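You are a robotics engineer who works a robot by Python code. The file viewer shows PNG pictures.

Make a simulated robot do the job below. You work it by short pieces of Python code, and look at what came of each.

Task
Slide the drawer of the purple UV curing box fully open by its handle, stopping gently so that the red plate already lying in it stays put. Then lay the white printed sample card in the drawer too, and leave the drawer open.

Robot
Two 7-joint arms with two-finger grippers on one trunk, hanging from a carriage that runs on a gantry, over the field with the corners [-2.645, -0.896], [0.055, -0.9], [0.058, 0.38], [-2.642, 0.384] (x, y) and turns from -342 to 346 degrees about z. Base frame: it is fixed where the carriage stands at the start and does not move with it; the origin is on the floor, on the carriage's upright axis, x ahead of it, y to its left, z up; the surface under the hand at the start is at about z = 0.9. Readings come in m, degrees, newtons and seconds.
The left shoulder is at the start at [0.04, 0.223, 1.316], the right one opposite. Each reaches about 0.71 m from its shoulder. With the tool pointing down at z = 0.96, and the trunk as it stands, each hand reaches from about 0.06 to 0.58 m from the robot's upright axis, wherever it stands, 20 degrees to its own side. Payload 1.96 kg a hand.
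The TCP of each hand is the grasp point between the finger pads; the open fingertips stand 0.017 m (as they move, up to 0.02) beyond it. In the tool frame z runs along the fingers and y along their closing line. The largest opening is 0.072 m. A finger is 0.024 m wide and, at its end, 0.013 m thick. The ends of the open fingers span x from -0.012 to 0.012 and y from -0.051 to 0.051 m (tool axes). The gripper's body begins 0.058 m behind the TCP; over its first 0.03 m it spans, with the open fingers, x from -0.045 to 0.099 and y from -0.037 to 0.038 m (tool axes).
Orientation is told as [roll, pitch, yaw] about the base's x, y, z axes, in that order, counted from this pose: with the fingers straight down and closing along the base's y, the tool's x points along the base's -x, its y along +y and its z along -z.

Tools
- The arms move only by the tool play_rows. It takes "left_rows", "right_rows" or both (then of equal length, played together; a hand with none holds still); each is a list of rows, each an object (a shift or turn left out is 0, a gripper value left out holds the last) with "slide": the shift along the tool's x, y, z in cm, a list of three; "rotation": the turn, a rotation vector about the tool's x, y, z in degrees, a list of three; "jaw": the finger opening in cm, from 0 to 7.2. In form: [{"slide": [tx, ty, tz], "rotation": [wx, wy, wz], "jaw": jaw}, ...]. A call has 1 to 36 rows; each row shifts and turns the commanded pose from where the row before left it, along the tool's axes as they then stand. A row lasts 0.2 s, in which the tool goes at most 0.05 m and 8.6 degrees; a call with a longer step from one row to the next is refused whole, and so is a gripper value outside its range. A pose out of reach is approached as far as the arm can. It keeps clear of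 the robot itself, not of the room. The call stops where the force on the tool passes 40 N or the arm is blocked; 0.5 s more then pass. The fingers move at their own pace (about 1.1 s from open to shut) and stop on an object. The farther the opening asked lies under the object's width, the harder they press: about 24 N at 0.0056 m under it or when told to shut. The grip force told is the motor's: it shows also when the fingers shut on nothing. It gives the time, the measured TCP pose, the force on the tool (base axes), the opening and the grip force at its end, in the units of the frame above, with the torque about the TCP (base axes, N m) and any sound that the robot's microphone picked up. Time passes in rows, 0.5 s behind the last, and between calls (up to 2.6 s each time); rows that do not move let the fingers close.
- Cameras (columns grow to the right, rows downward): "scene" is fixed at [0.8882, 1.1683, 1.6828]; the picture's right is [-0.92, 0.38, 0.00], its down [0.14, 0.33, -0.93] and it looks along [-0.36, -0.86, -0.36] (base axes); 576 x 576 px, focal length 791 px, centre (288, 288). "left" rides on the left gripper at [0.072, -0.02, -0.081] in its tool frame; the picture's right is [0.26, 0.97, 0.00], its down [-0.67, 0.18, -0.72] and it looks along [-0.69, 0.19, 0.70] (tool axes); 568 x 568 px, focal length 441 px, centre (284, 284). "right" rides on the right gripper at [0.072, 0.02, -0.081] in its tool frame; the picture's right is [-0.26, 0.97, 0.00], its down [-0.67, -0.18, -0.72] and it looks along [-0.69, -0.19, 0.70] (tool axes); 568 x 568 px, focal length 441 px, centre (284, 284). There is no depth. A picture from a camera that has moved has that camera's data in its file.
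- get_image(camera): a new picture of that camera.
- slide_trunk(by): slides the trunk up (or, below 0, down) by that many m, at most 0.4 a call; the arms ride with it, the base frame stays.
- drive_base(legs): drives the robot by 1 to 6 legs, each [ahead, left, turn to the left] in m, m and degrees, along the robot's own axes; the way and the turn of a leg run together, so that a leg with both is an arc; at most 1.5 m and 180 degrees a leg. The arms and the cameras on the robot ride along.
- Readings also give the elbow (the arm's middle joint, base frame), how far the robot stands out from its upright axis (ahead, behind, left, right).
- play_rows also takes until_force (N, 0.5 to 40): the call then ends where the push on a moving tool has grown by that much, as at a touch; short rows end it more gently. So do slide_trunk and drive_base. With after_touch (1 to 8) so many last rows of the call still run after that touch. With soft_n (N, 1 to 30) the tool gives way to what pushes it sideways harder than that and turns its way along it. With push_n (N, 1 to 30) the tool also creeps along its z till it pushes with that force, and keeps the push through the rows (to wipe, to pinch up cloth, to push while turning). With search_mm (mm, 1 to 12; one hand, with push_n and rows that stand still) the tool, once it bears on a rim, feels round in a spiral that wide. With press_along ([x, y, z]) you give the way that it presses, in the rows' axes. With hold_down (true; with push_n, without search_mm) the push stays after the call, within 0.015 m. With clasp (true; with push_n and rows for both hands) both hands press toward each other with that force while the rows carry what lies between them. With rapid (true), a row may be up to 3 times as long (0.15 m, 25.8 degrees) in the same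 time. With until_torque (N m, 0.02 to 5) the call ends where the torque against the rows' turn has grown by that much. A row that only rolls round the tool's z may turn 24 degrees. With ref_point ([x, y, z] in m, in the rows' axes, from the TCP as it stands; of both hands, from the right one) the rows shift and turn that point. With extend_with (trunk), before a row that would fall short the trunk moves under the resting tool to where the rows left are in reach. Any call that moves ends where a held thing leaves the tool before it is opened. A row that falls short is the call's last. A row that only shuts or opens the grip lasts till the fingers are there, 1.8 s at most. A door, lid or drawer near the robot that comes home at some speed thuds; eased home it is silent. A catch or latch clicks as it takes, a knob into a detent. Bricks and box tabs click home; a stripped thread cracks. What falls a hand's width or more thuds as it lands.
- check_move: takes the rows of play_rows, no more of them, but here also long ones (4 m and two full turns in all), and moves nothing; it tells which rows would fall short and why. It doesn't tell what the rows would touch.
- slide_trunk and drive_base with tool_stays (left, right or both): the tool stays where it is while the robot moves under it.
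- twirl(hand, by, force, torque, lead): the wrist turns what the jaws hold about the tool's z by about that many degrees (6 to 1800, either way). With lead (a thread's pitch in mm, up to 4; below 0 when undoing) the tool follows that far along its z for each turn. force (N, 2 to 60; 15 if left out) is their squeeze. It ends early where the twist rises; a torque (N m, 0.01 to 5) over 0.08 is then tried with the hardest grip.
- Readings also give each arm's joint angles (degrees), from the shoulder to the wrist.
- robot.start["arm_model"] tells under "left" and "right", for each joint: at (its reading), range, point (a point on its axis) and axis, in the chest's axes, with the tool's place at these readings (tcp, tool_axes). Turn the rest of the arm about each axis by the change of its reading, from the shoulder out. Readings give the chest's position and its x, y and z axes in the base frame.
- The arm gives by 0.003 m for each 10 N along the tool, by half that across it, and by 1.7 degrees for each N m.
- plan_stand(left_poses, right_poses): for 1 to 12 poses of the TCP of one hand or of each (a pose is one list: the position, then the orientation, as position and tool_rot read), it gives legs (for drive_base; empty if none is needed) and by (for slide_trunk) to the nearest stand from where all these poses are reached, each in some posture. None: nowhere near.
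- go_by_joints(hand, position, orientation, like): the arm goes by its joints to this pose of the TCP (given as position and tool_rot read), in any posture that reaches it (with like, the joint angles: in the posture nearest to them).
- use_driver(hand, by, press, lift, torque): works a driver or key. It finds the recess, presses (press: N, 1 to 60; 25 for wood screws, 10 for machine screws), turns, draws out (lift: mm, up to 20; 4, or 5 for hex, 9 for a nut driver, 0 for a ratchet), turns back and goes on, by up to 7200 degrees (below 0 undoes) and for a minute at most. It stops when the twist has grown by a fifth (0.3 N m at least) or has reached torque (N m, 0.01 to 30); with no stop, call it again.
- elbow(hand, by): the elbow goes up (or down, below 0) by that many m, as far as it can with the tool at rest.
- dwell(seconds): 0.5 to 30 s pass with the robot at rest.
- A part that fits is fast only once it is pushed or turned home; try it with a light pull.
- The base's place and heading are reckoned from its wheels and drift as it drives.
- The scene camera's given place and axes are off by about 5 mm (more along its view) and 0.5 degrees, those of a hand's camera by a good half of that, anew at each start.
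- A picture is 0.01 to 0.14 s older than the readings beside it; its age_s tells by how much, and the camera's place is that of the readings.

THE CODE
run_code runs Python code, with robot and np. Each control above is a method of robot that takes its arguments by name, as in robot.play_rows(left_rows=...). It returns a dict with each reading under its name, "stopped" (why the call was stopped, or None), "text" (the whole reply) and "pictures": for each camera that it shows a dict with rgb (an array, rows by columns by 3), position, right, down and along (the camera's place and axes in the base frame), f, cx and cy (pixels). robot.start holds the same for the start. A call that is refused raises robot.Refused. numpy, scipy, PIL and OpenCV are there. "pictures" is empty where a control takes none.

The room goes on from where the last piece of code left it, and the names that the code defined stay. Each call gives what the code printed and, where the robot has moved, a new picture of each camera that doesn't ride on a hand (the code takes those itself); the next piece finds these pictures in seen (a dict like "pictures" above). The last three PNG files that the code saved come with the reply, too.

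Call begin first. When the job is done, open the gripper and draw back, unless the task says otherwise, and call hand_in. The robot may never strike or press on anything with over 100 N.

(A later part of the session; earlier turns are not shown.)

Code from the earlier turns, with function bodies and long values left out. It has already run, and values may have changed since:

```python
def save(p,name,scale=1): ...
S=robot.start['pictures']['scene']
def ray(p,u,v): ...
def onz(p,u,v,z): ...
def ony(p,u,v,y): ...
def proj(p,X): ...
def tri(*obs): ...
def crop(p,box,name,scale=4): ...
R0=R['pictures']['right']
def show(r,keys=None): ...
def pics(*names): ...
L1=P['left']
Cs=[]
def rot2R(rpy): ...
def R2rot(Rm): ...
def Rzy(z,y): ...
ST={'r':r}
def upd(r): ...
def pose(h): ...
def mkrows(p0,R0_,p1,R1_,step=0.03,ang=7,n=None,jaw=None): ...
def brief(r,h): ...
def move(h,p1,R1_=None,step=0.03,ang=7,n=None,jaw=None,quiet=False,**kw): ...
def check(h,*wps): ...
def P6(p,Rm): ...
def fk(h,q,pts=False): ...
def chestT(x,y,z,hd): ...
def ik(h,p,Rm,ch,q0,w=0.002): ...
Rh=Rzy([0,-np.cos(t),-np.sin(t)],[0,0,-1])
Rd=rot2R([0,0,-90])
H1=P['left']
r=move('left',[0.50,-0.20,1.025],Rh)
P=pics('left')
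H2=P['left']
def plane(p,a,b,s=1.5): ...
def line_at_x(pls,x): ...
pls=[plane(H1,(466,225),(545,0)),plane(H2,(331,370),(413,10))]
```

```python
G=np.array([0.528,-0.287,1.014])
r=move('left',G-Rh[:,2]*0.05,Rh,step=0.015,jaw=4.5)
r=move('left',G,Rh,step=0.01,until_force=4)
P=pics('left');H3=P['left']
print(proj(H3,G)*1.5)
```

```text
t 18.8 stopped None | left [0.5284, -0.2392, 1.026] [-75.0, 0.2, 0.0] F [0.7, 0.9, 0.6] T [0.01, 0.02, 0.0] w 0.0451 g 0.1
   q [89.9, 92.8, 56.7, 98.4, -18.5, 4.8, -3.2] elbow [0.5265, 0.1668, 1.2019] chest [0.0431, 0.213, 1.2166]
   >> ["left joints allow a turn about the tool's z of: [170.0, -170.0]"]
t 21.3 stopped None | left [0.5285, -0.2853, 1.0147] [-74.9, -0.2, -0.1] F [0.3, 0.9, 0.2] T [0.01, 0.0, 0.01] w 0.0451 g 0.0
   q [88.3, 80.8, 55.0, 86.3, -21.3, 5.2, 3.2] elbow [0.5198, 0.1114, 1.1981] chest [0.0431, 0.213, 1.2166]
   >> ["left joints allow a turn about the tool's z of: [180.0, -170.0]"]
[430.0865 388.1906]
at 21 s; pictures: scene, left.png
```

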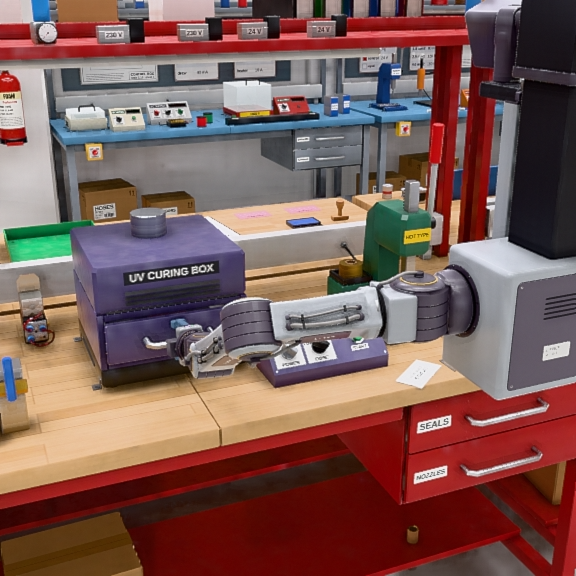

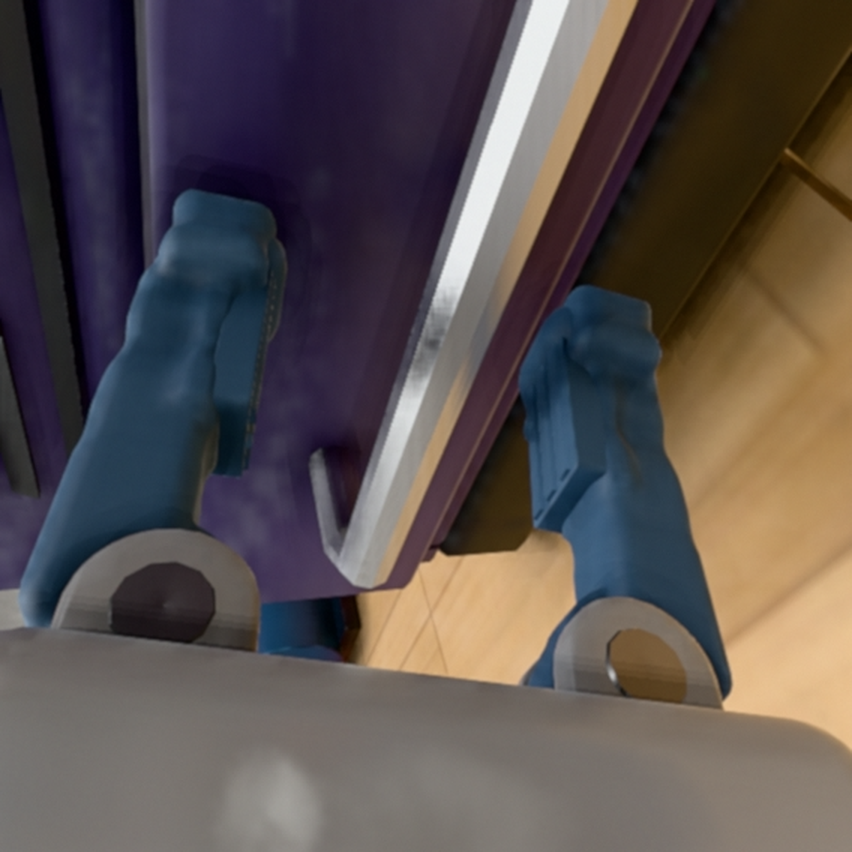

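```python
pls=[plane(H1,(466,225),(545,0)),plane(H2,(331,370),(413,10)),plane(H3,(368,570),(580,0))]
for x in(.48,.53,.58): print(line_at_x(pls,x))
print('bar end',tri((H1,462/1.5,236/1.5),(H2,329/1.5,381/1.5),(H3,366/1.5,574/1.5)))
print('seam',tri((H1,707/1.5,15/1.5),(H2,623/1.5,115/1.5),(H3,786/1.5,155/1.5)))
print('tcp px',proj(H3,pose('left')[0])*1.5)
```

```text
(array([ 0.48  , -0.2797,  1.0175]), array([ 0.0004, -0.0001, -0.0003]))
(array([ 0.53  , -0.2807,  1.0172]), array([ 0.0007, -0.0002, -0.0006]))
(array([ 0.58  , -0.2817,  1.0169]), array([ 0.0011, -0.0002, -0.0009]))
bar end (array([ 0.5836, -0.2857,  1.0151]), [0.0014, 0.0018, 0.0014])
seam (array([ 0.5023, -0.3482,  0.9067]), [0.0014, 0.0013, 0.0009])
tcp px [428.0055 397.4314]
at 21 s; pictures: none, as the robot has not moved
```

```python
r=upd(robot.play_rows(left_rows=[{'jaw':1.8},{},{}]));brief(r,'left')
r=upd(robot.play_rows(left_rows=[{'jaw':0.0},{},{},{}]));brief(r,'left')
P=pics('left')
```

```text
t 22.5 stopped None | left [0.5285, -0.2853, 1.0147] [-74.9, -0.2, -0.1] F [-0.7, 0.8, 0.1] T [-0.03, 0.02, -0.02] w 0.0181 g 0.0
   q [88.3, 80.8, 55.0, 86.3, -21.3, 5.2, 3.2] elbow [0.5198, 0.1114, 1.1981] chest [0.0431, 0.213, 1.2166]
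   >> ["left joints allow a turn about the tool's z of: [180.0, -170.0]"]
    left_mean force: [-0.05, 0.02, 0.03]
t 24.1 stopped None | left [0.5282, -0.2876, 1.0106] [-74.4, -0.2, 0.0] F [1.8, -3.0, -4.7] T [0.03, -0.01, -0.02] w 0.0025 g 20.9
   q [87.8, 80.3, 54.8, 85.7, -21.6, 5.2, 3.5] elbow [0.5204, 0.1091, 1.2004] chest [0.0428, 0.2132, 1.2166]
   >> ["left joints allow a turn about the tool's z of: [180.0, -170.0]"]
    left_mean force: [1.68, -2.5, -4.0]
at 24 s; pictures: scene, left.png
```

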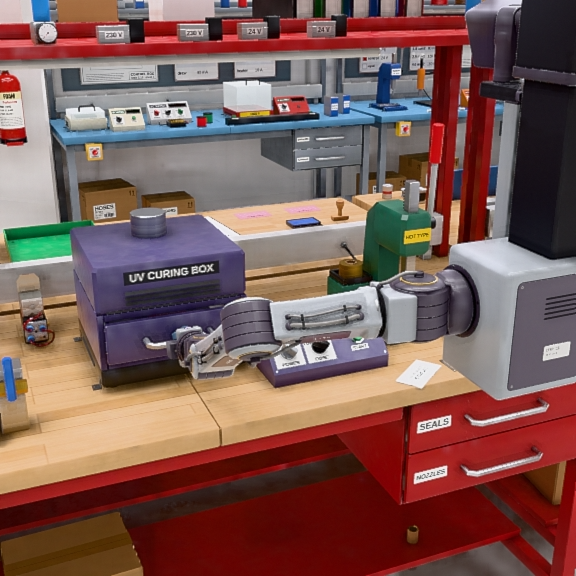

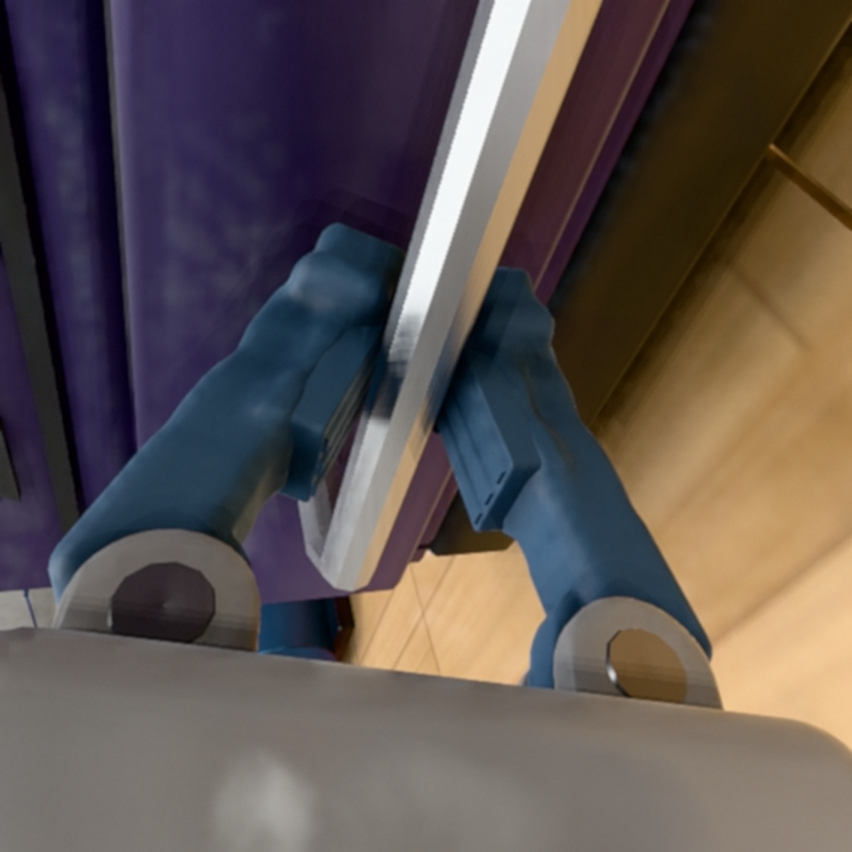

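```python
def rel(h,d,n,**kw):
    p,Rm=pose(h);rows=[{'slide':(Rm.T@np.array(d,float)/n*100).tolist()} for i in range(n)]
    rows+=[{}]*kw.pop('still',0)
    r=upd(robot.play_rows(**{h+'_rows':rows},**kw));brief(r,h);return r
r=rel('left',[0.0005,0,-0.002],2,still=2)
y_start=pose('left')[0][1]
r=rel('left',[0,0.03,0],12,until_force=12)
P=pics('left')
```

```text
t 25.7 stopped None | left [0.5282, -0.2877, 1.0106] [-74.7, -0.2, -0.1] F [-2.0, 1.4, -3.2] T [0.05, -0.06, 0.07] w 0.0025 g 21.4
   q [87.8, 80.2, 54.7, 85.4, -21.8, 5.0, 3.7] elbow [0.5204, 0.1091, 1.2004] chest [0.0419, 0.2146, 1.2174]
   >> ["left joints allow a turn about the tool's z of: [180.0, -170.0]"]
    left_mean force: [-1.21, -0.31, -1.21]
t 28.5 stopped None | left [0.5289, -0.2585, 1.0109] [-74.8, -0.2, 0.0] F [1.2, -3.6, -7.4] T [-0.01, 0.0, -0.03] w 0.0025 g 21.3
   q [88.6, 86.5, 53.8, 92.4, -22.5, 5.4, -0.4] elbow [0.5275, 0.1403, 1.1991] chest [0.0424, 0.2144, 1.2174]
   >> ["left joints allow a turn about the tool's z of: [170.0, -170.0]"]
at 29 s; pictures: scene, left.png
```

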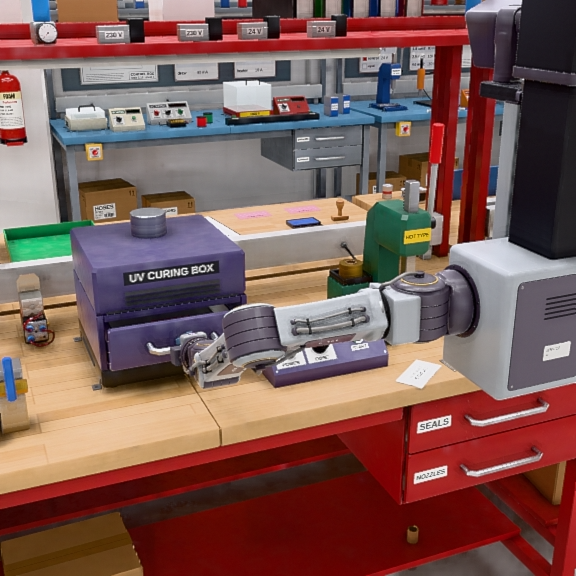

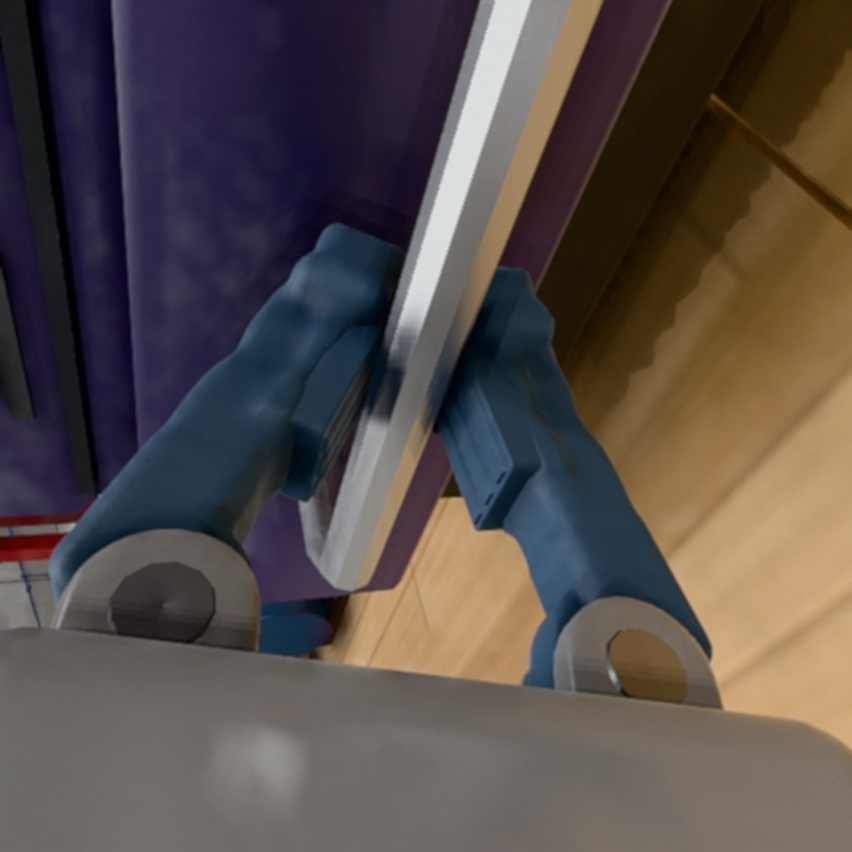

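```python
r=rel('left',[0,0.07,-0.001],24,until_force=7,soft_n=4)
print('travel',pose('left')[0][1]-y_start)
P=pics('left')
```

```text
t 33.8 stopped None | left [0.5289, -0.1872, 1.0104] [-76.1, -0.1, -0.5] F [-0.8, -3.5, 1.8] T [0.02, 0.07, 0.07] w 0.0025 g 21.7
   q [87.3, 100.7, 52.2, 104.7, -25.8, 1.9, -8.9] elbow [0.5269, 0.2064, 1.1985] chest [0.0427, 0.2134, 1.2165]
   >> ["left joints allow a turn about the tool's z of: [160.0, -220.0]"]
travel 0.1005
at 34 s; pictures: scene, left.png
```

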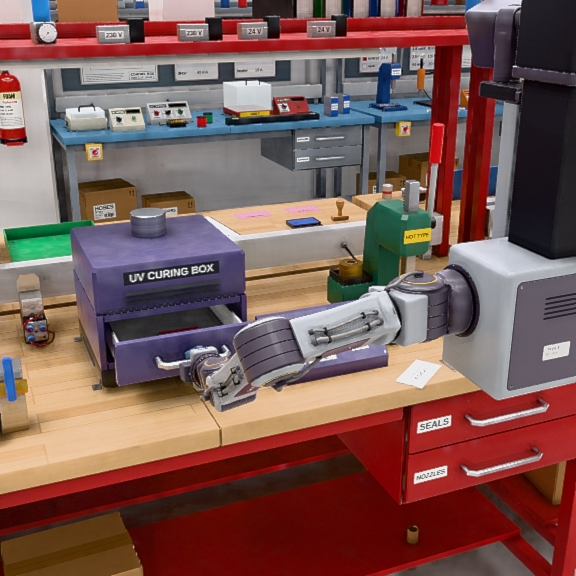

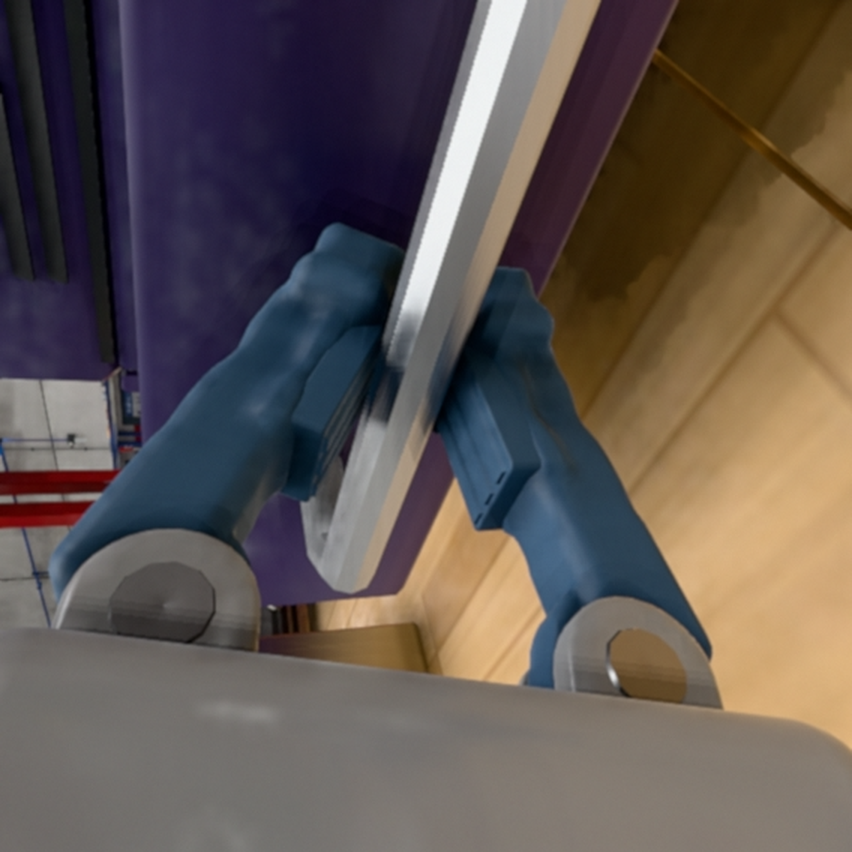

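```python
Sa=seen['scene']
r=rel('left',[0,0.07,0],30,until_force=6,soft_n=4)
print('travel',pose('left')[0][1]-y_start)
P=pics('left')
```

```text
t 40.3 stopped None | left [0.5276, -0.1169, 1.011] [-76.1, 0.0, -0.6] F [-2.9, -2.9, 2.2] T [0.03, 0.07, -0.04] w 0.0023 g 20.7
   q [83.1, 114.7, 52.1, 113.8, -27.1, -4.5, -15.3] elbow [0.513, 0.2693, 1.2146] chest [0.0425, 0.2134, 1.2165]
   >> ["left joints allow a turn about the tool's z of: [160.0, -200.0]"]
travel 0.1708
at 40 s; pictures: scene, left.png
```

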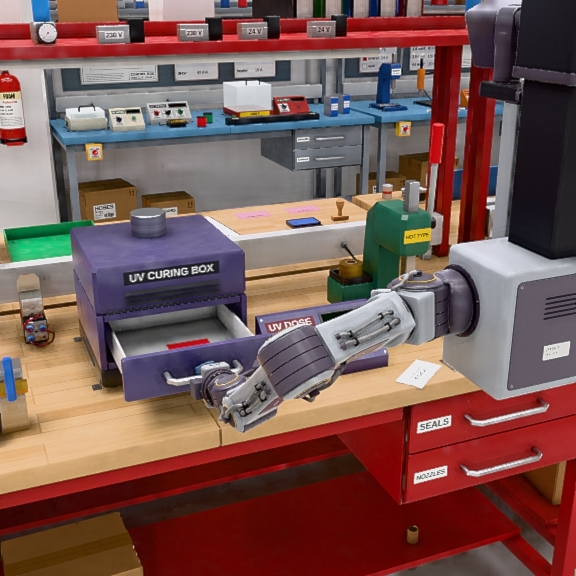

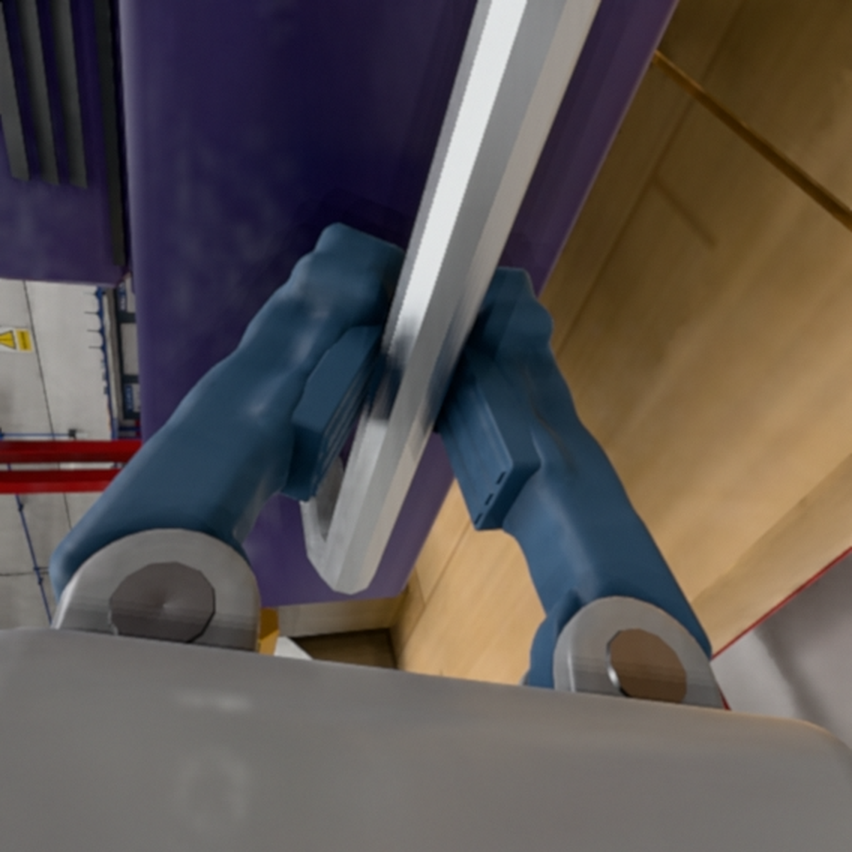

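```python
Sb=seen['scene']
r=rel('left',[-0.0005,0.06,0],32,until_force=6,soft_n=4)
print('travel',pose('left')[0][1]-y_start)
P=pics('left')
```

```text
t 47.2 stopped None | left [0.5283, -0.0577, 1.0099] [-75.4, -0.2, 0.1] F [-1.2, -2.6, 1.3] T [-0.06, 0.04, 0.04] w 0.0023 g 21.3
   q [78.0, 125.5, 50.9, 119.2, -29.0, -10.9, -19.0] elbow [0.4907, 0.3088, 1.2294] chest [0.0428, 0.2134, 1.2165]
   >> ["left joints allow a turn about the tool's z of: [160.0, -200.0]"]
travel 0.23
at 47 s; pictures: scene, left.png
```

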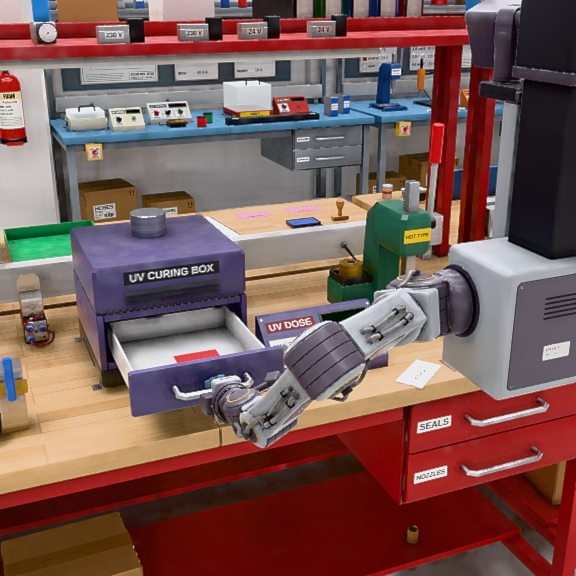

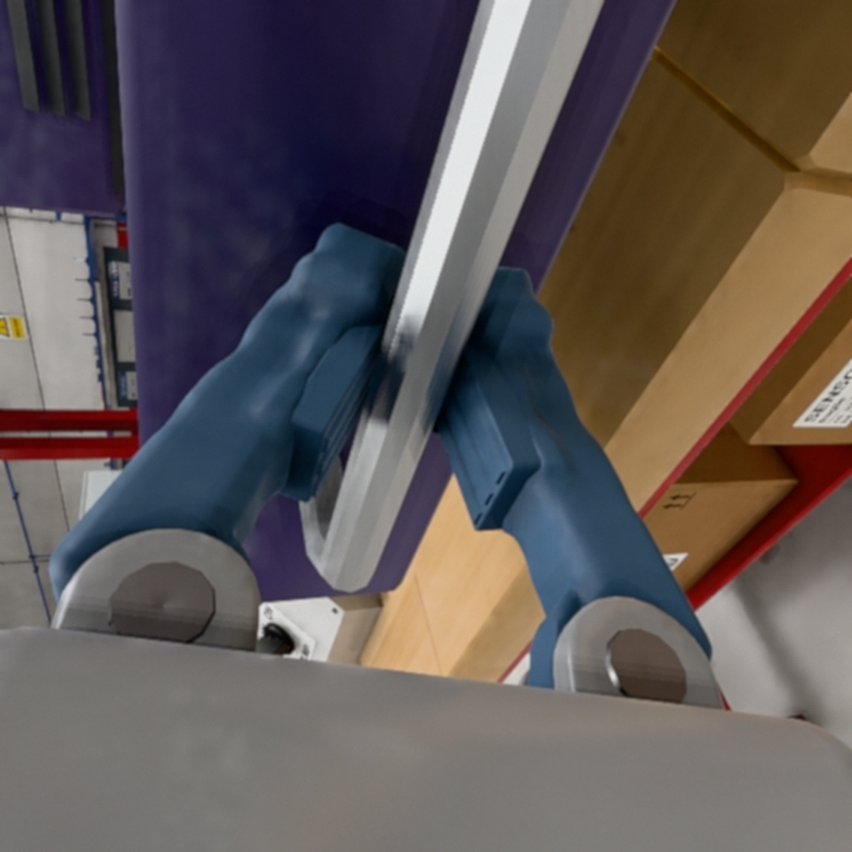

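```python
Sc=seen['scene']
r=rel('left',[0,0.04,0],28,until_force=6,soft_n=4)
print('travel',pose('left')[0][1]-y_start)
P=pics('left')
```

```text
t 48.7 stopped stopped in row 5 (left hand): the force on the tool changed by as much as was asked; the commanded pose now lies on the row's line, as far along as the tool got | left [0.5289, -0.0547, 1.0099] [-75.5, -0.2, 0.1] F [1.1, -3.3, -0.5] T [0.06, 0.02, -0.05] w 0.0023 g 20.9
   q [77.9, 125.9, 50.8, 119.3, -29.1, -11.2, -19.2] elbow [0.4877, 0.3122, 1.2276] chest [0.043, 0.2135, 1.2165]
   >> ["left joints allow a turn about the tool's z of: [160.0, -200.0]", "stopped in row 5 (left hand): the force on the tool changed by as much as was asked; the commanded pose now lies on the row's line, as far along as the tool got"]
travel 0.233
at 49 s; pictures: scene, left.png
```

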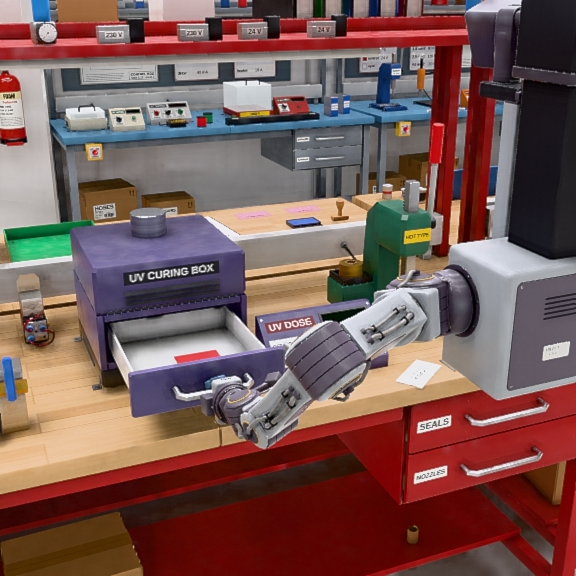

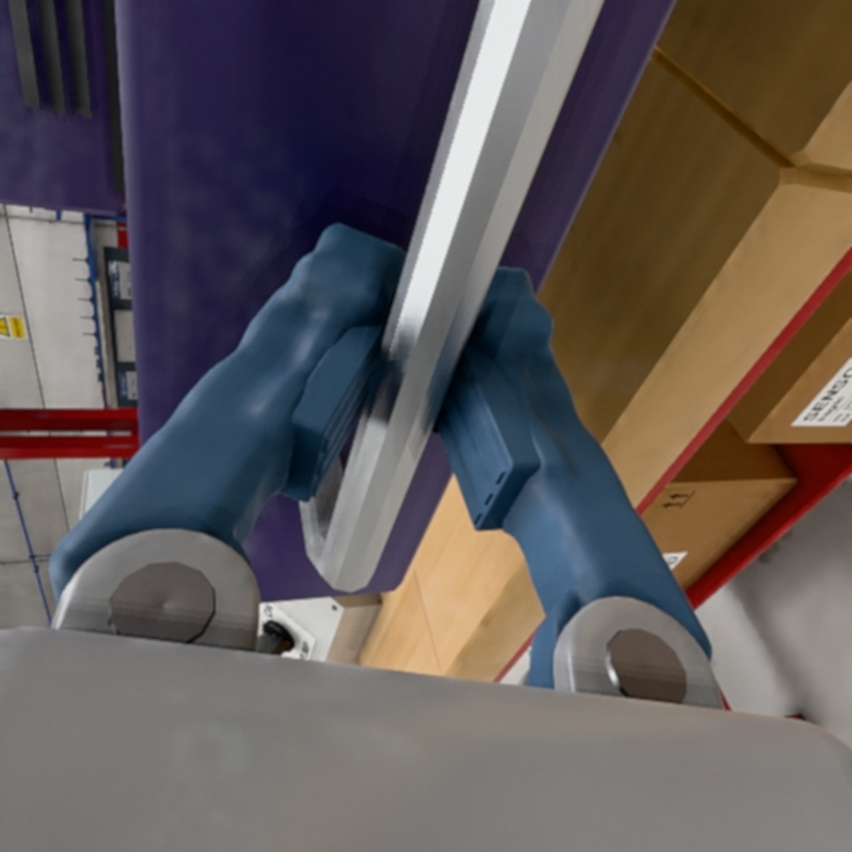

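```python
r=rel('left',[0,0.012,0],16,until_force=9)
print('travel',pose('left')[0][1]-y_start)
r=upd(robot.dwell(seconds=0.5));brief(r,'left')
```

```text
t 50.8 stopped stopped in row 8 (left hand): the force on the tool changed by as much as was asked; the commanded pose now lies on the row's line, as far along as the tool got | left [0.5289, -0.0547, 1.0099] [-75.6, -0.2, 0.1] F [0.1, -5.8, 1.7] T [0.05, 0.03, 0.0] w 0.0023 g 21.4
   q [78.0, 125.9, 50.6, 119.3, -29.3, -11.3, -19.2] elbow [0.4877, 0.3122, 1.2276] chest [0.0429, 0.2132, 1.2166]
   >> ["left joints allow a turn about the tool's z of: [160.0, -200.0]", "stopped in row 8 (left hand): the force on the tool changed by as much as was asked; the commanded pose now lies on the row's line, as far along as the tool got"]
travel 0.233
t 51.3 stopped None | left [0.5289, -0.0547, 1.0099] [-75.6, -0.2, 0.1] F [-0.7, -4.7, 2.3] T [0.04, 0.06, -0.01] w 0.0023 g 21.0
   q [77.9, 125.9, 50.6, 119.3, -29.3, -11.3, -19.2] elbow [0.4877, 0.3122, 1.2276] chest [0.043, 0.2132, 1.2165]
    left_mean force: [-0.06, -4.94, 1.27]
at 51 s; pictures: scene
```

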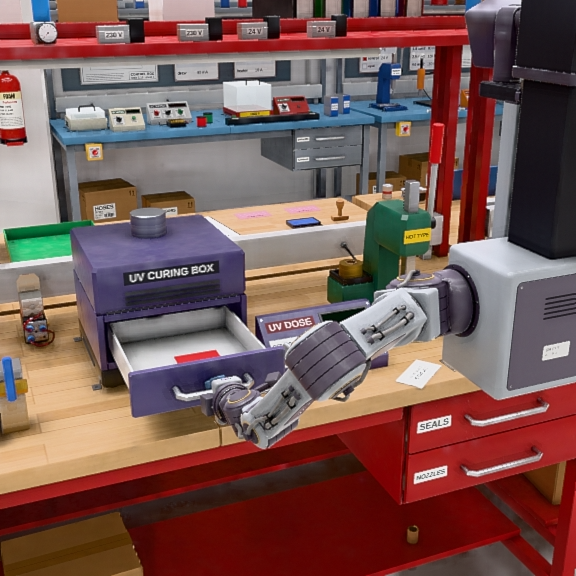

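```python
r=upd(robot.play_rows(left_rows=[{'jaw':4.0},{},{}]));brief(r,'left')
r=rel('left',[0,0.045,0.012],6,until_force=5)
P=pics('left')
Sd=robot.get_image(camera='scene')['pictures']['scene'];crop(Sd,(80,280,320,440),'c1.png',4)
```

```text
t 54.0 stopped None | left [0.5287, -0.0554, 1.0079] [-75.5, -0.2, 0.1] F [0.4, -0.7, -0.5] T [-0.02, -0.02, 0.01] w 0.04 g 0.1
   q [78.2, 125.6, 50.1, 119.2, -29.5, -11.1, -19.4] elbow [0.4872, 0.3111, 1.2264] chest [0.0428, 0.2139, 1.2165]
   >> ["left joints allow a turn about the tool's z of: [160.0, -200.0]"]
    left_mean force: [0.17, -0.09, 0.09]
t 56.4 stopped None | left [0.5277, -0.0086, 1.0218] [-75.5, -0.2, 0.1] F [0.1, -0.5, -0.8] T [0.01, -0.01, -0.04] w 0.04 g 0.1
   q [72.9, 134.6, 50.9, 122.5, -30.5, -18.3, -20.3] elbow [0.468, 0.3427, 1.2501] chest [0.0436, 0.2139, 1.2174]
   >> ["left joints allow a turn about the tool's z of: [160.0, -200.0]"]
at 56 s; pictures: scene, left.png, c1.png
```

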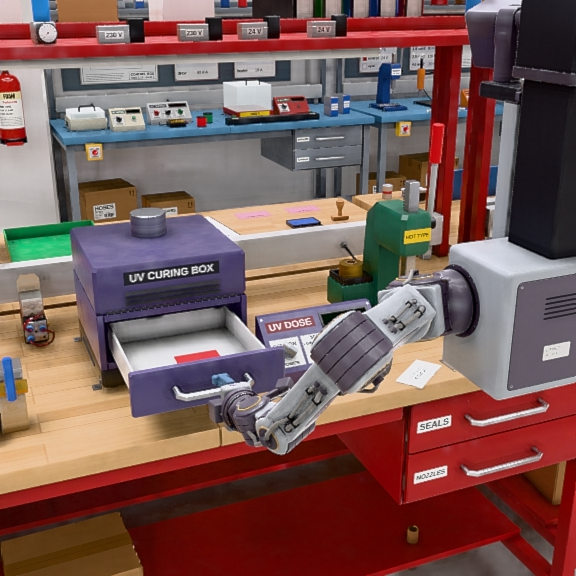

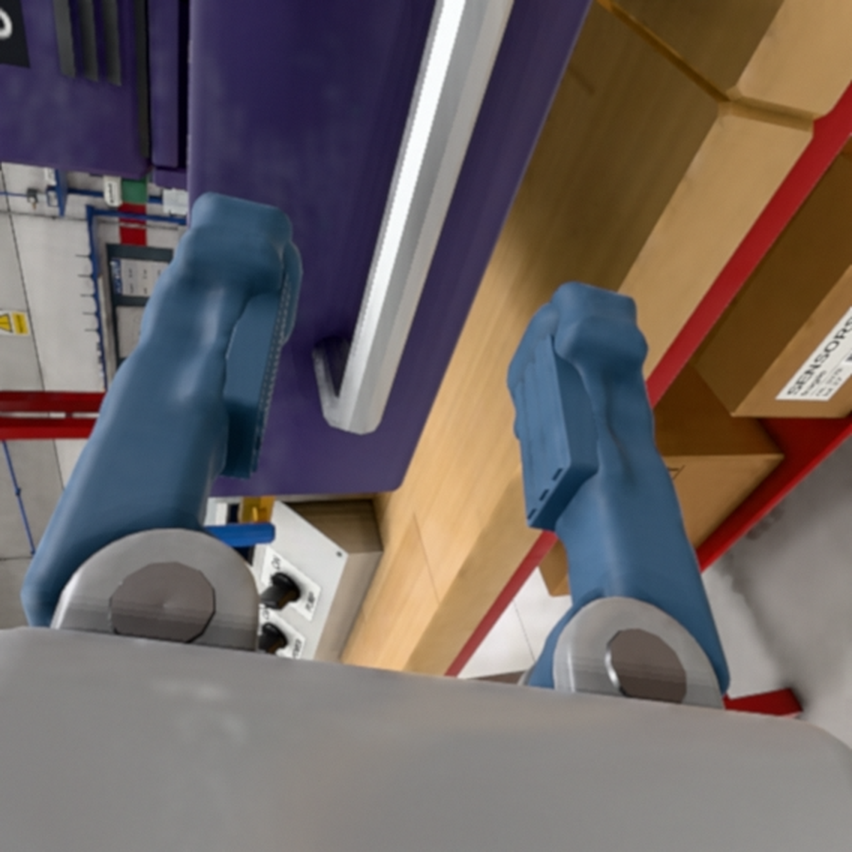

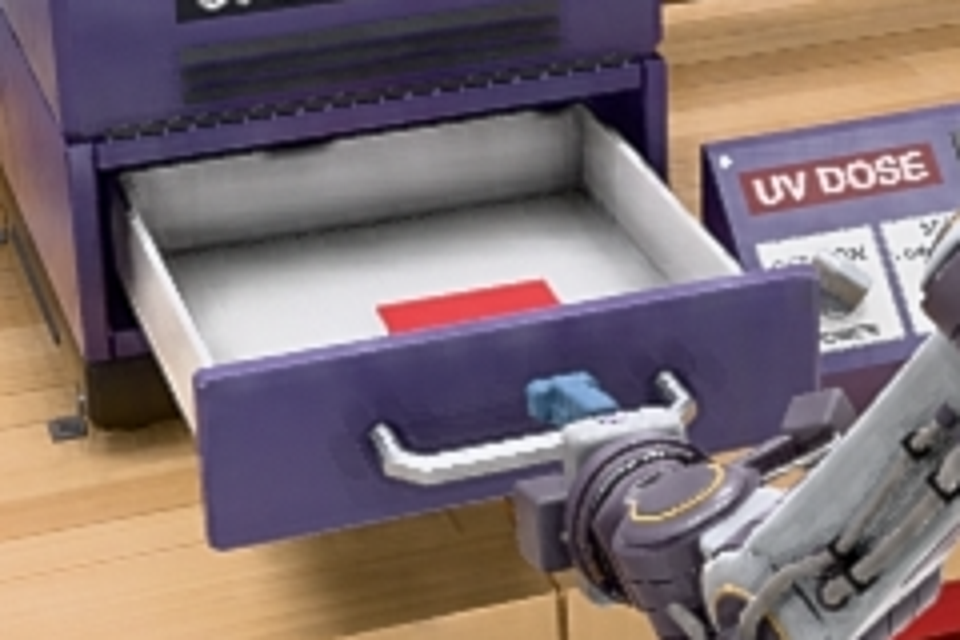

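```python
r=upd(robot.slide_trunk(by=0.08));brief(r,'left')
r=move('left',[0.52,-0.03,1.17],step=0.02)
Rv=Rzy([0,0.2,-1],[1,0,0])
check('left',([0.50,-0.06,1.19],Rd),([0.52,-0.08,1.17],Rv))
```

```text
t 57.9 stopped None | left [0.527, -0.0093, 1.102] [-75.5, -0.2, 0.0] F [0.8, -0.4, 0.0] T [0.0, 0.01, 0.0] w 0.04 g 0.0
   q [73.0, 134.5, 50.6, 122.4, -30.6, -18.4, -20.4] elbow [0.4656, 0.3429, 1.3308] chest [0.0433, 0.2143, 1.2979]
t 59.2 stopped None | left [0.5193, -0.0312, 1.1694] [-75.4, -0.3, 0.0] F [-1.1, 0.1, 0.3] T [-0.01, -0.01, 0.01] w 0.04 g 0.1
   q [64.2, 140.9, 70.1, 131.6, -23.7, -13.3, -11.2] elbow [0.4501, 0.3479, 1.3688] chest [0.0433, 0.2143, 1.2978]
   >> ["left joints allow a turn about the tool's z of: [160.0, -180.0]"]
9 left hand would fall short: row 8, 9 (row 8: joint 2, 3 at its end (1 is at the shoulder); short by 0.005 m and 11.0 degrees; another posture of the arm reaches the last pose; with extend_with the robot looks for a place from which the rows are in reach)
at 59 s; pictures: scene
```

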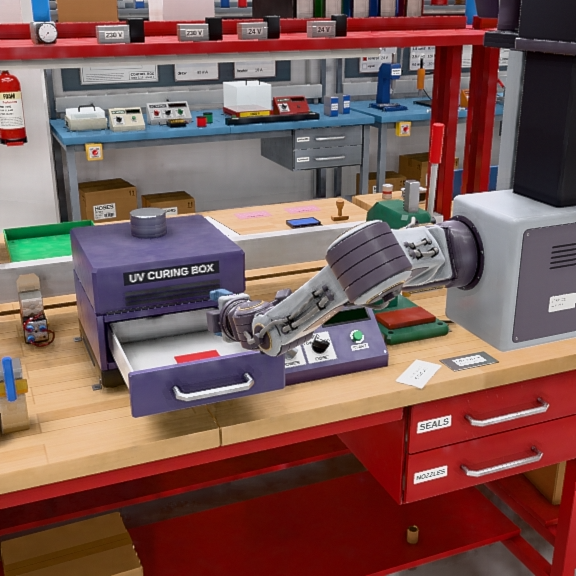

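```python
Rv=rot2R([0,0,-50])
check('left',([0.45,-0.13,1.19],Rv))
r=move('left',[0.45,-0.13,1.19],Rv,ang=5,jaw=7.2)
P=pics('left');D1=P['left']
```

```text
6 left hand would fall short: row 5, 6 (row 5: joint 2, 3 at its end (1 is at the shoulder); short by 0.014 m and 9.0 degrees; another posture of the arm reaches the last pose; with extend_with the robot looks for a place from which the rows are in reach)
t 62.4 stopped None | left [0.4705, -0.103, 1.1838] [-19.9, -6.4, -37.1] F [0.3, -0.5, 0.4] T [0.02, 0.02, -0.04] w 0.0719 g 0.1
   q [3.1, 146.6, 146.7, 118.8, 13.5, -32.0, 3.3] elbow [0.422, 0.1654, 1.5056] chest [0.0433, 0.2143, 1.2976]
   >> ['left hand out of reach, approached as far as the arm can: row 14 (row 14: joint 2, 3 at its end (1 is at the shoulder); short by 0.006 m and 4.0 degrees)', "left joints allow a turn about the tool's z of: [170.0, -170.0]"]
at 62 s; pictures: scene, left.png
```

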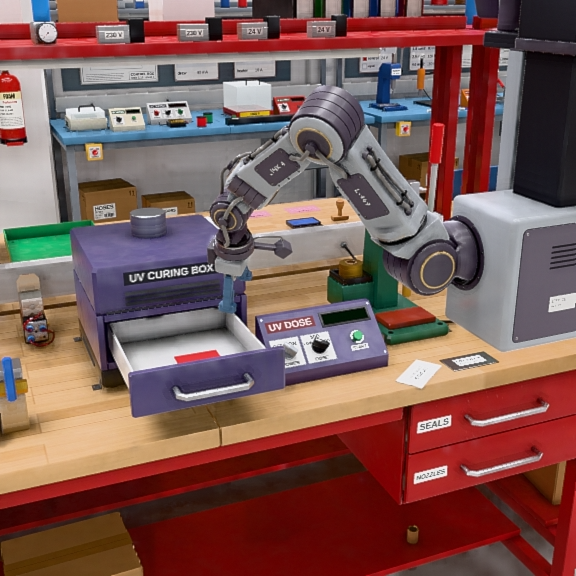

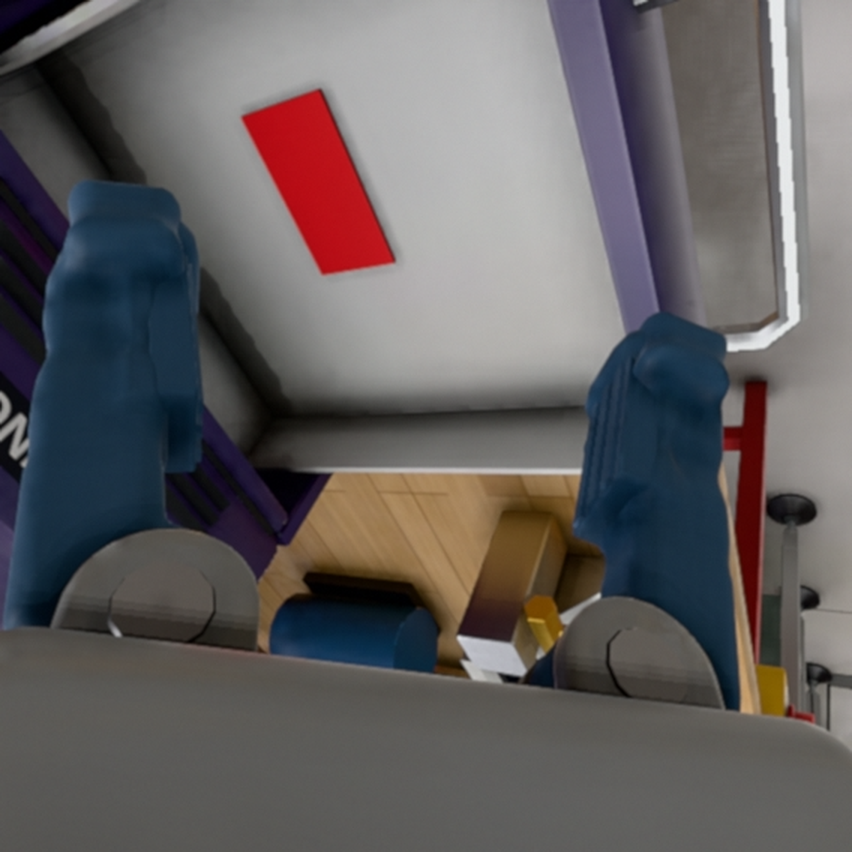

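```python
print(tri((Sd,174.25,356.25),(D1,322/1.5,274/1.5)),tri((Sd,215.75,350.25),(D1,242/1.5,116/1.5)))
print('back corner +x floor',tri((Sd,80+165/4,280+254/4),(D1,277/1.5,417/1.5)))
print('back corner -x floor',tri((Sd,80+583/4,280+190/4),(D1,38/1.5,62/1.5)))
for z in(0.975,0.985):
  print(z)
  for uv in((242,116),(320,89),(395,262),(322,274),(277,417),(38,62),(585,405)): print(uv,onz(D1,uv[0]/1.5,uv[1]/1.5,z))
print('front top inner',onz(D1,548/1.5,0,1.055),onz(D1,626/1.5,332/1.5,1.055),'outer',onz(D1,600/1.5,0,1.055))
print('side top',onz(D1,580/1.5,472/1.5,1.03),onz(D1,300/1.5,470/1.5,1.03))
```

```text
(array([ 0.5446, -0.2949,  0.9682]), [0.0043, 0.0043]) (array([ 0.453 , -0.2994,  0.9618]), [0.0031, 0.0031])
back corner +x floor (array([ 0.6378, -0.3798,  0.9821]), [0.0085, 0.0085])
back corner -x floor (array([ 0.3912, -0.4211,  0.955 ]), [0.0034, 0.0034])
0.975
(242, 116) [ 0.4536 -0.291   0.975 ]
(320, 89) [ 0.4546 -0.241   0.975 ]
(395, 262) [ 0.5465 -0.243   0.975 ]
(322, 274) [ 0.5453 -0.2935  0.975 ]
(277, 417) [ 0.6527 -0.4012  0.975 ]
(38, 62) [ 0.3947 -0.4003  0.975 ]
(585, 405) [ 0.6562 -0.1631  0.975 ]
0.985
(242, 116) [ 0.4521 -0.2824  0.985 ]
(320, 89) [ 0.4531 -0.2342  0.985 ]
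(395, 262) [ 0.5418 -0.2361  0.985 ]
(322, 274) [ 0.5406 -0.2849  0.985 ]
(277, 417) [ 0.6442 -0.3888  0.985 ]
(38, 62) [ 0.3953 -0.3879  0.985 ]
(585, 405) [ 0.6476 -0.159   0.985 ]
front top inner [ 0.4418 -0.1062  1.055 ] [ 0.5532 -0.1069  1.055 ] outer [ 0.4462 -0.0929  1.055 ]
side top [ 0.6546 -0.1541  1.03  ] [ 0.6533 -0.3441  1.03  ]
at 62 s; pictures: none, as the robot has not moved
```

```python
np.set_printoptions(precision=3)
Cc=np.mean(Cs,0);print(Cc)
for (cy,cz,hd) in((0.214,1.22,-90),(0.214,1.30,-90),(0.17,1.22,-70),(0.17,1.18,-70),(0.14,1.2,-60)):
  print('stand',cy,cz,hd)
  q=np.array([136,-2,67,102,55,-40,100.])
  for p,ps in(([0.036,-0.16,1.1],37),([0.036,-0.16,0.917],37),([0.3,-0.12,1.12],20),([0.53,-0.175,1.12],0),([0.53,-0.175,0.997],0)):
     q,e,mg,el=ik('left',p,rot2R([0,0,ps]),chestT(0.043,cy,cz,hd),q);print(p,q.round(0),round(e,3),round(mg),el)
```

```text
[ 0.036 -0.16   0.9  ]
stand 0.214 1.22 -90
[0.036, -0.16, 1.1] [132.  -6.  60.  86.  58. -44. 130.] 0.0 17 [ 0.216 -0.026  1.382]
[0.036, -0.16, 0.917] [100.  -8.  58.  79.  59. -16. 125.] 0.0 15 [ 0.208 -0.08   1.251]
[0.3, -0.12, 1.12] [156.  38.  34. 120.  62. -38.  86.] 0.0 14 [0.415 0.065 1.406]
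[0.53, -0.175, 1.12] [148.  32. -11.  76.  40. -57.  28.] 0.0 22 [0.408 0.036 1.391]
[0.53, -0.175, 0.997] [124.  20. -41.  79. -32. -41.  73.] 0.0 43 [ 0.373 -0.036  1.335]
stand 0.214 1.3 -90
[0.036, -0.16, 1.1] [119.  -6.  59.  87.  58. -31. 131.] 0.0 17 [ 0.216 -0.057  1.413]
[0.036, -0.16, 0.917] [ 84. -10.  58.  64.  60.  -7. 115.] 0.0 13 [ 0.198 -0.076  1.258]
[0.3, -0.12, 1.12] [143.  41.  33. 123.  56. -23.  89.] 0.0 21 [0.424 0.03  1.452]
[0.53, -0.175, 1.12] [129.  18. -46.  79. -37. -45.  75.] 0.0 41 [ 0.365 -0.027  1.436]
[0.53, -0.175, 0.997] [113.  27. -28.  74. -19. -36.  66.] 0.0 50 [ 0.397 -0.042  1.367]
stand 0.17 1.22 -70
[0.036, -0.16, 1.1] [132. -23.  72.  75.  62. -45. 121.] 0.05 0 [ 0.208 -0.001  1.366]
[0.036, -0.16, 0.917] [ 79. -23.  87.  60.  84.   9.  99.] 0.095 0 [ 0.223 -0.046  1.177]
[0.3, -0.12, 1.12] [144.  21.  49. 110.  56. -41.  84.] 0.0 26 [0.389 0.082 1.414]
[0.53, -0.175, 1.12] [132.  16.   9.  63.  41. -63.  26.] 0.0 38 [0.399 0.039 1.369]
[0.53, -0.175, 0.997] [118.  22.  16.  66.  36. -46.  30.] 0.0 45 [0.428 0.024 1.311]
stand 0.17 1.18 -70
[0.036, -0.16, 1.1] [143. -23.  65.  76.  48. -57. 129.] 0.046 0 [0.199 0.028 1.358]
[0.036, -0.16, 0.917] [ 89. -23.  85.  65.  83.  -1. 105.] 0.082 0 [ 0.225 -0.05   1.175]
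[0.3, -0.12, 1.12] [150.  19.  48. 107.  58. -49.  81.] 0.0 20 [0.376 0.097 1.39 ]
[0.53, -0.175, 1.12] [135.  13.   5.  59.  41. -71.  25.] 0.0 35 [0.386 0.039 1.34 ]
[0.53, -0.175, 0.997] [124.  21.  14.  67.  38. -51.  29.] 0.0 44 [0.421 0.031 1.294]
stand 0.14 1.2 -60
[0.036, -0.16, 1.1] [141. -23.  76.  84.  50. -48. 128.] 0.195 0 [0.222 0.023 1.373]
[0.036, -0.16, 0.917] [ 81. -23.  88.  74.  83.   9. 103.] 0.299 0 [ 0.259 -0.043  1.163]
[0.3, -0.12, 1.12] [145.  13.  55. 106.  56. -46.  80.] 0.0 25 [0.37  0.095 1.402]
[0.53, -0.175, 1.12] [129.   6.  11.  56.  37. -71.  27.] 0.0 29 [0.382 0.038 1.344]
[0.53, -0.175, 0.997] [116.  11.  20.  60.  38. -52.  27.] 0.0 34 [0.413 0.028 1.291]
at 62 s; pictures: none, as the robot has not moved
```

```python
def chest_now():
    r=ST['r'];return np.array(r['chest position']),np.array(r['chest axes']).T
qa=np.array(ST['r']['left_joint angles'])
c,C=chest_now();print(C@fk('left',qa)[0]+c,pose('left')[0])
ch=(c+[0,0,0.08],C)
qb,e,mg,el=ik('left',[0.3,-0.10,1.26],rot2R([0,0,-20]),ch,np.array([143,41,33,123,56,-23,60]));print(qb,e,mg,el)
for s in np.linspace(0,1,9):
    T,A,Pp=fk('left',qa+(qb-qa)*s,True);print(round(s,2),C@T+ch[0],'elbow',C@Pp[3]+ch[0],'wrist',C@Pp[5]+ch[0])
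```

```text
[ 0.471 -0.103  1.185] [ 0.47  -0.103  1.184]
[154.662  42.423  36.484 125.755  63.275 -33.53   49.214] 0.00026444966932035515 15.338423832416197 [0.431 0.069 1.552]
0.0 [ 0.471 -0.103  1.265] elbow [0.423 0.165 1.588] wrist [ 0.492 -0.045  1.427]
0.12 [ 0.481 -0.077  1.244] elbow [0.469 0.221 1.538] wrist [ 0.527 -0.001  1.392]
0.25 [ 0.443 -0.077  1.211] elbow [0.503 0.24  1.471] wrist [0.524 0.005 1.341]
0.38 [ 0.374 -0.093  1.193] elbow [0.523 0.219 1.411] wrist [ 0.488 -0.022  1.303]
0.5 [ 0.298 -0.104  1.195] elbow [0.528 0.17  1.377] wrist [ 0.434 -0.062  1.294]
0.62 [ 0.241 -0.101  1.205] elbow [0.52  0.112 1.381] wrist [ 0.376 -0.093  1.312]
0.75 [ 0.219 -0.093  1.213] elbow [0.5   0.066 1.42 ] wrist [ 0.329 -0.108  1.345]
0.88 [ 0.241 -0.093  1.224] elbow [0.47  0.049 1.484] wrist [ 0.303 -0.11   1.385]
1.0 [ 0.3  -0.1   1.26] elbow [0.431 0.069 1.552] wrist [ 0.3   -0.1    1.433]
at 62 s; pictures: none, as the robot has not moved
```

```python
r=upd(robot.slide_trunk(by=0.08));brief(r,'left')
r=upd(robot.go_by_joints(hand='left',position=[0.3,-0.10,1.26],orientation=[0,0,-20],like=qb.tolist()));brief(r,'left')
r=upd(robot.slide_trunk(by=-0.11));brief(r,'left')
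Rc=rot2R([0,0,37.3])
check('left',([0.036,-0.14,1.13],rot2R([0,0,20])),([0.036,-0.16,1.03],Rc),([0.036,-0.16,0.917],Rc))
```

```text
t 64.0 stopped None | left [0.4707, -0.1035, 1.2643] [-19.9, -6.4, -37.1] F [0.2, -0.1, 1.0] T [0.01, 0.01, 0.01] w 0.0719 g 0.1
   q [3.1, 146.5, 146.7, 118.9, 13.6, -31.9, 3.2] elbow [0.4212, 0.166, 1.5858] chest [0.0425, 0.2136, 1.3769]
t 68.1 stopped None | left [0.2994, -0.1009, 1.2597] [0.1, 0.0, -20.0] F [-0.1, -0.3, 0.6] T [0.02, 0.01, 0.0] w 0.0719 g 0.0
   q [155.6, 41.9, 35.4, 125.9, 62.5, -34.0, 49.4] elbow [0.4272, 0.0726, 1.554] chest [0.0425, 0.2135, 1.3765]
t 70.1 stopped None | left [0.3004, -0.0995, 1.1514] [0.1, -0.1, -20.0] F [-0.1, 0.1, -0.8] T [0.0, 0.01, 0.01] w 0.0719 g 0.0
   q [155.5, 41.8, 35.3, 126.0, 62.2, -33.7, 49.5] elbow [0.4301, 0.0692, 1.4438] chest [0.0429, 0.2132, 1.2673]
8 every row is in reach
at 70 s; pictures: scene
```

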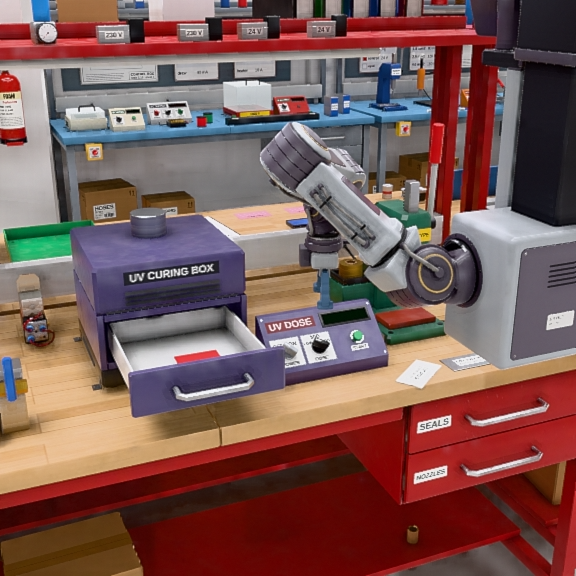

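```python
print('red pad',onz(L1,255/1.5,480/1.5,0.93),onz(S,405,318,0.93),'base front',onz(L1,365/1.5,417/1.5,0.9),onz(L1,205/1.5,387/1.5,0.9))
print('head',ony(Sd,417,235,-0.31),ony(Sd,437,126,-0.35))
r=move('left',[0.036,-0.12,1.10],rot2R([0,0,10]),step=0.025)
P=pics('left');K1=P['left']
```

```text
red pad [-0.058 -0.379  0.93 ] [-0.047 -0.359  0.93 ] base front [ 0.019 -0.312  0.9  ] [-0.107 -0.313  0.9  ]
head [-0.036 -0.31   1.155] [-0.096 -0.35   1.391]
t 72.8 stopped None | left [0.037, -0.1212, 1.0981] [0.1, -0.1, 9.7] F [0.9, 0.0, -0.9] T [-0.01, -0.01, 0.01] w 0.0719 g 0.0
   q [128.8, -4.2, 60.7, 99.2, 51.9, -33.5, 114.2] elbow [0.225, -0.0335, 1.4194] chest [0.0429, 0.2132, 1.2673]
   >> ["left joints allow a turn about the tool's z of: [170.0, -70.0]"]
at 73 s; pictures: scene, left.png
```

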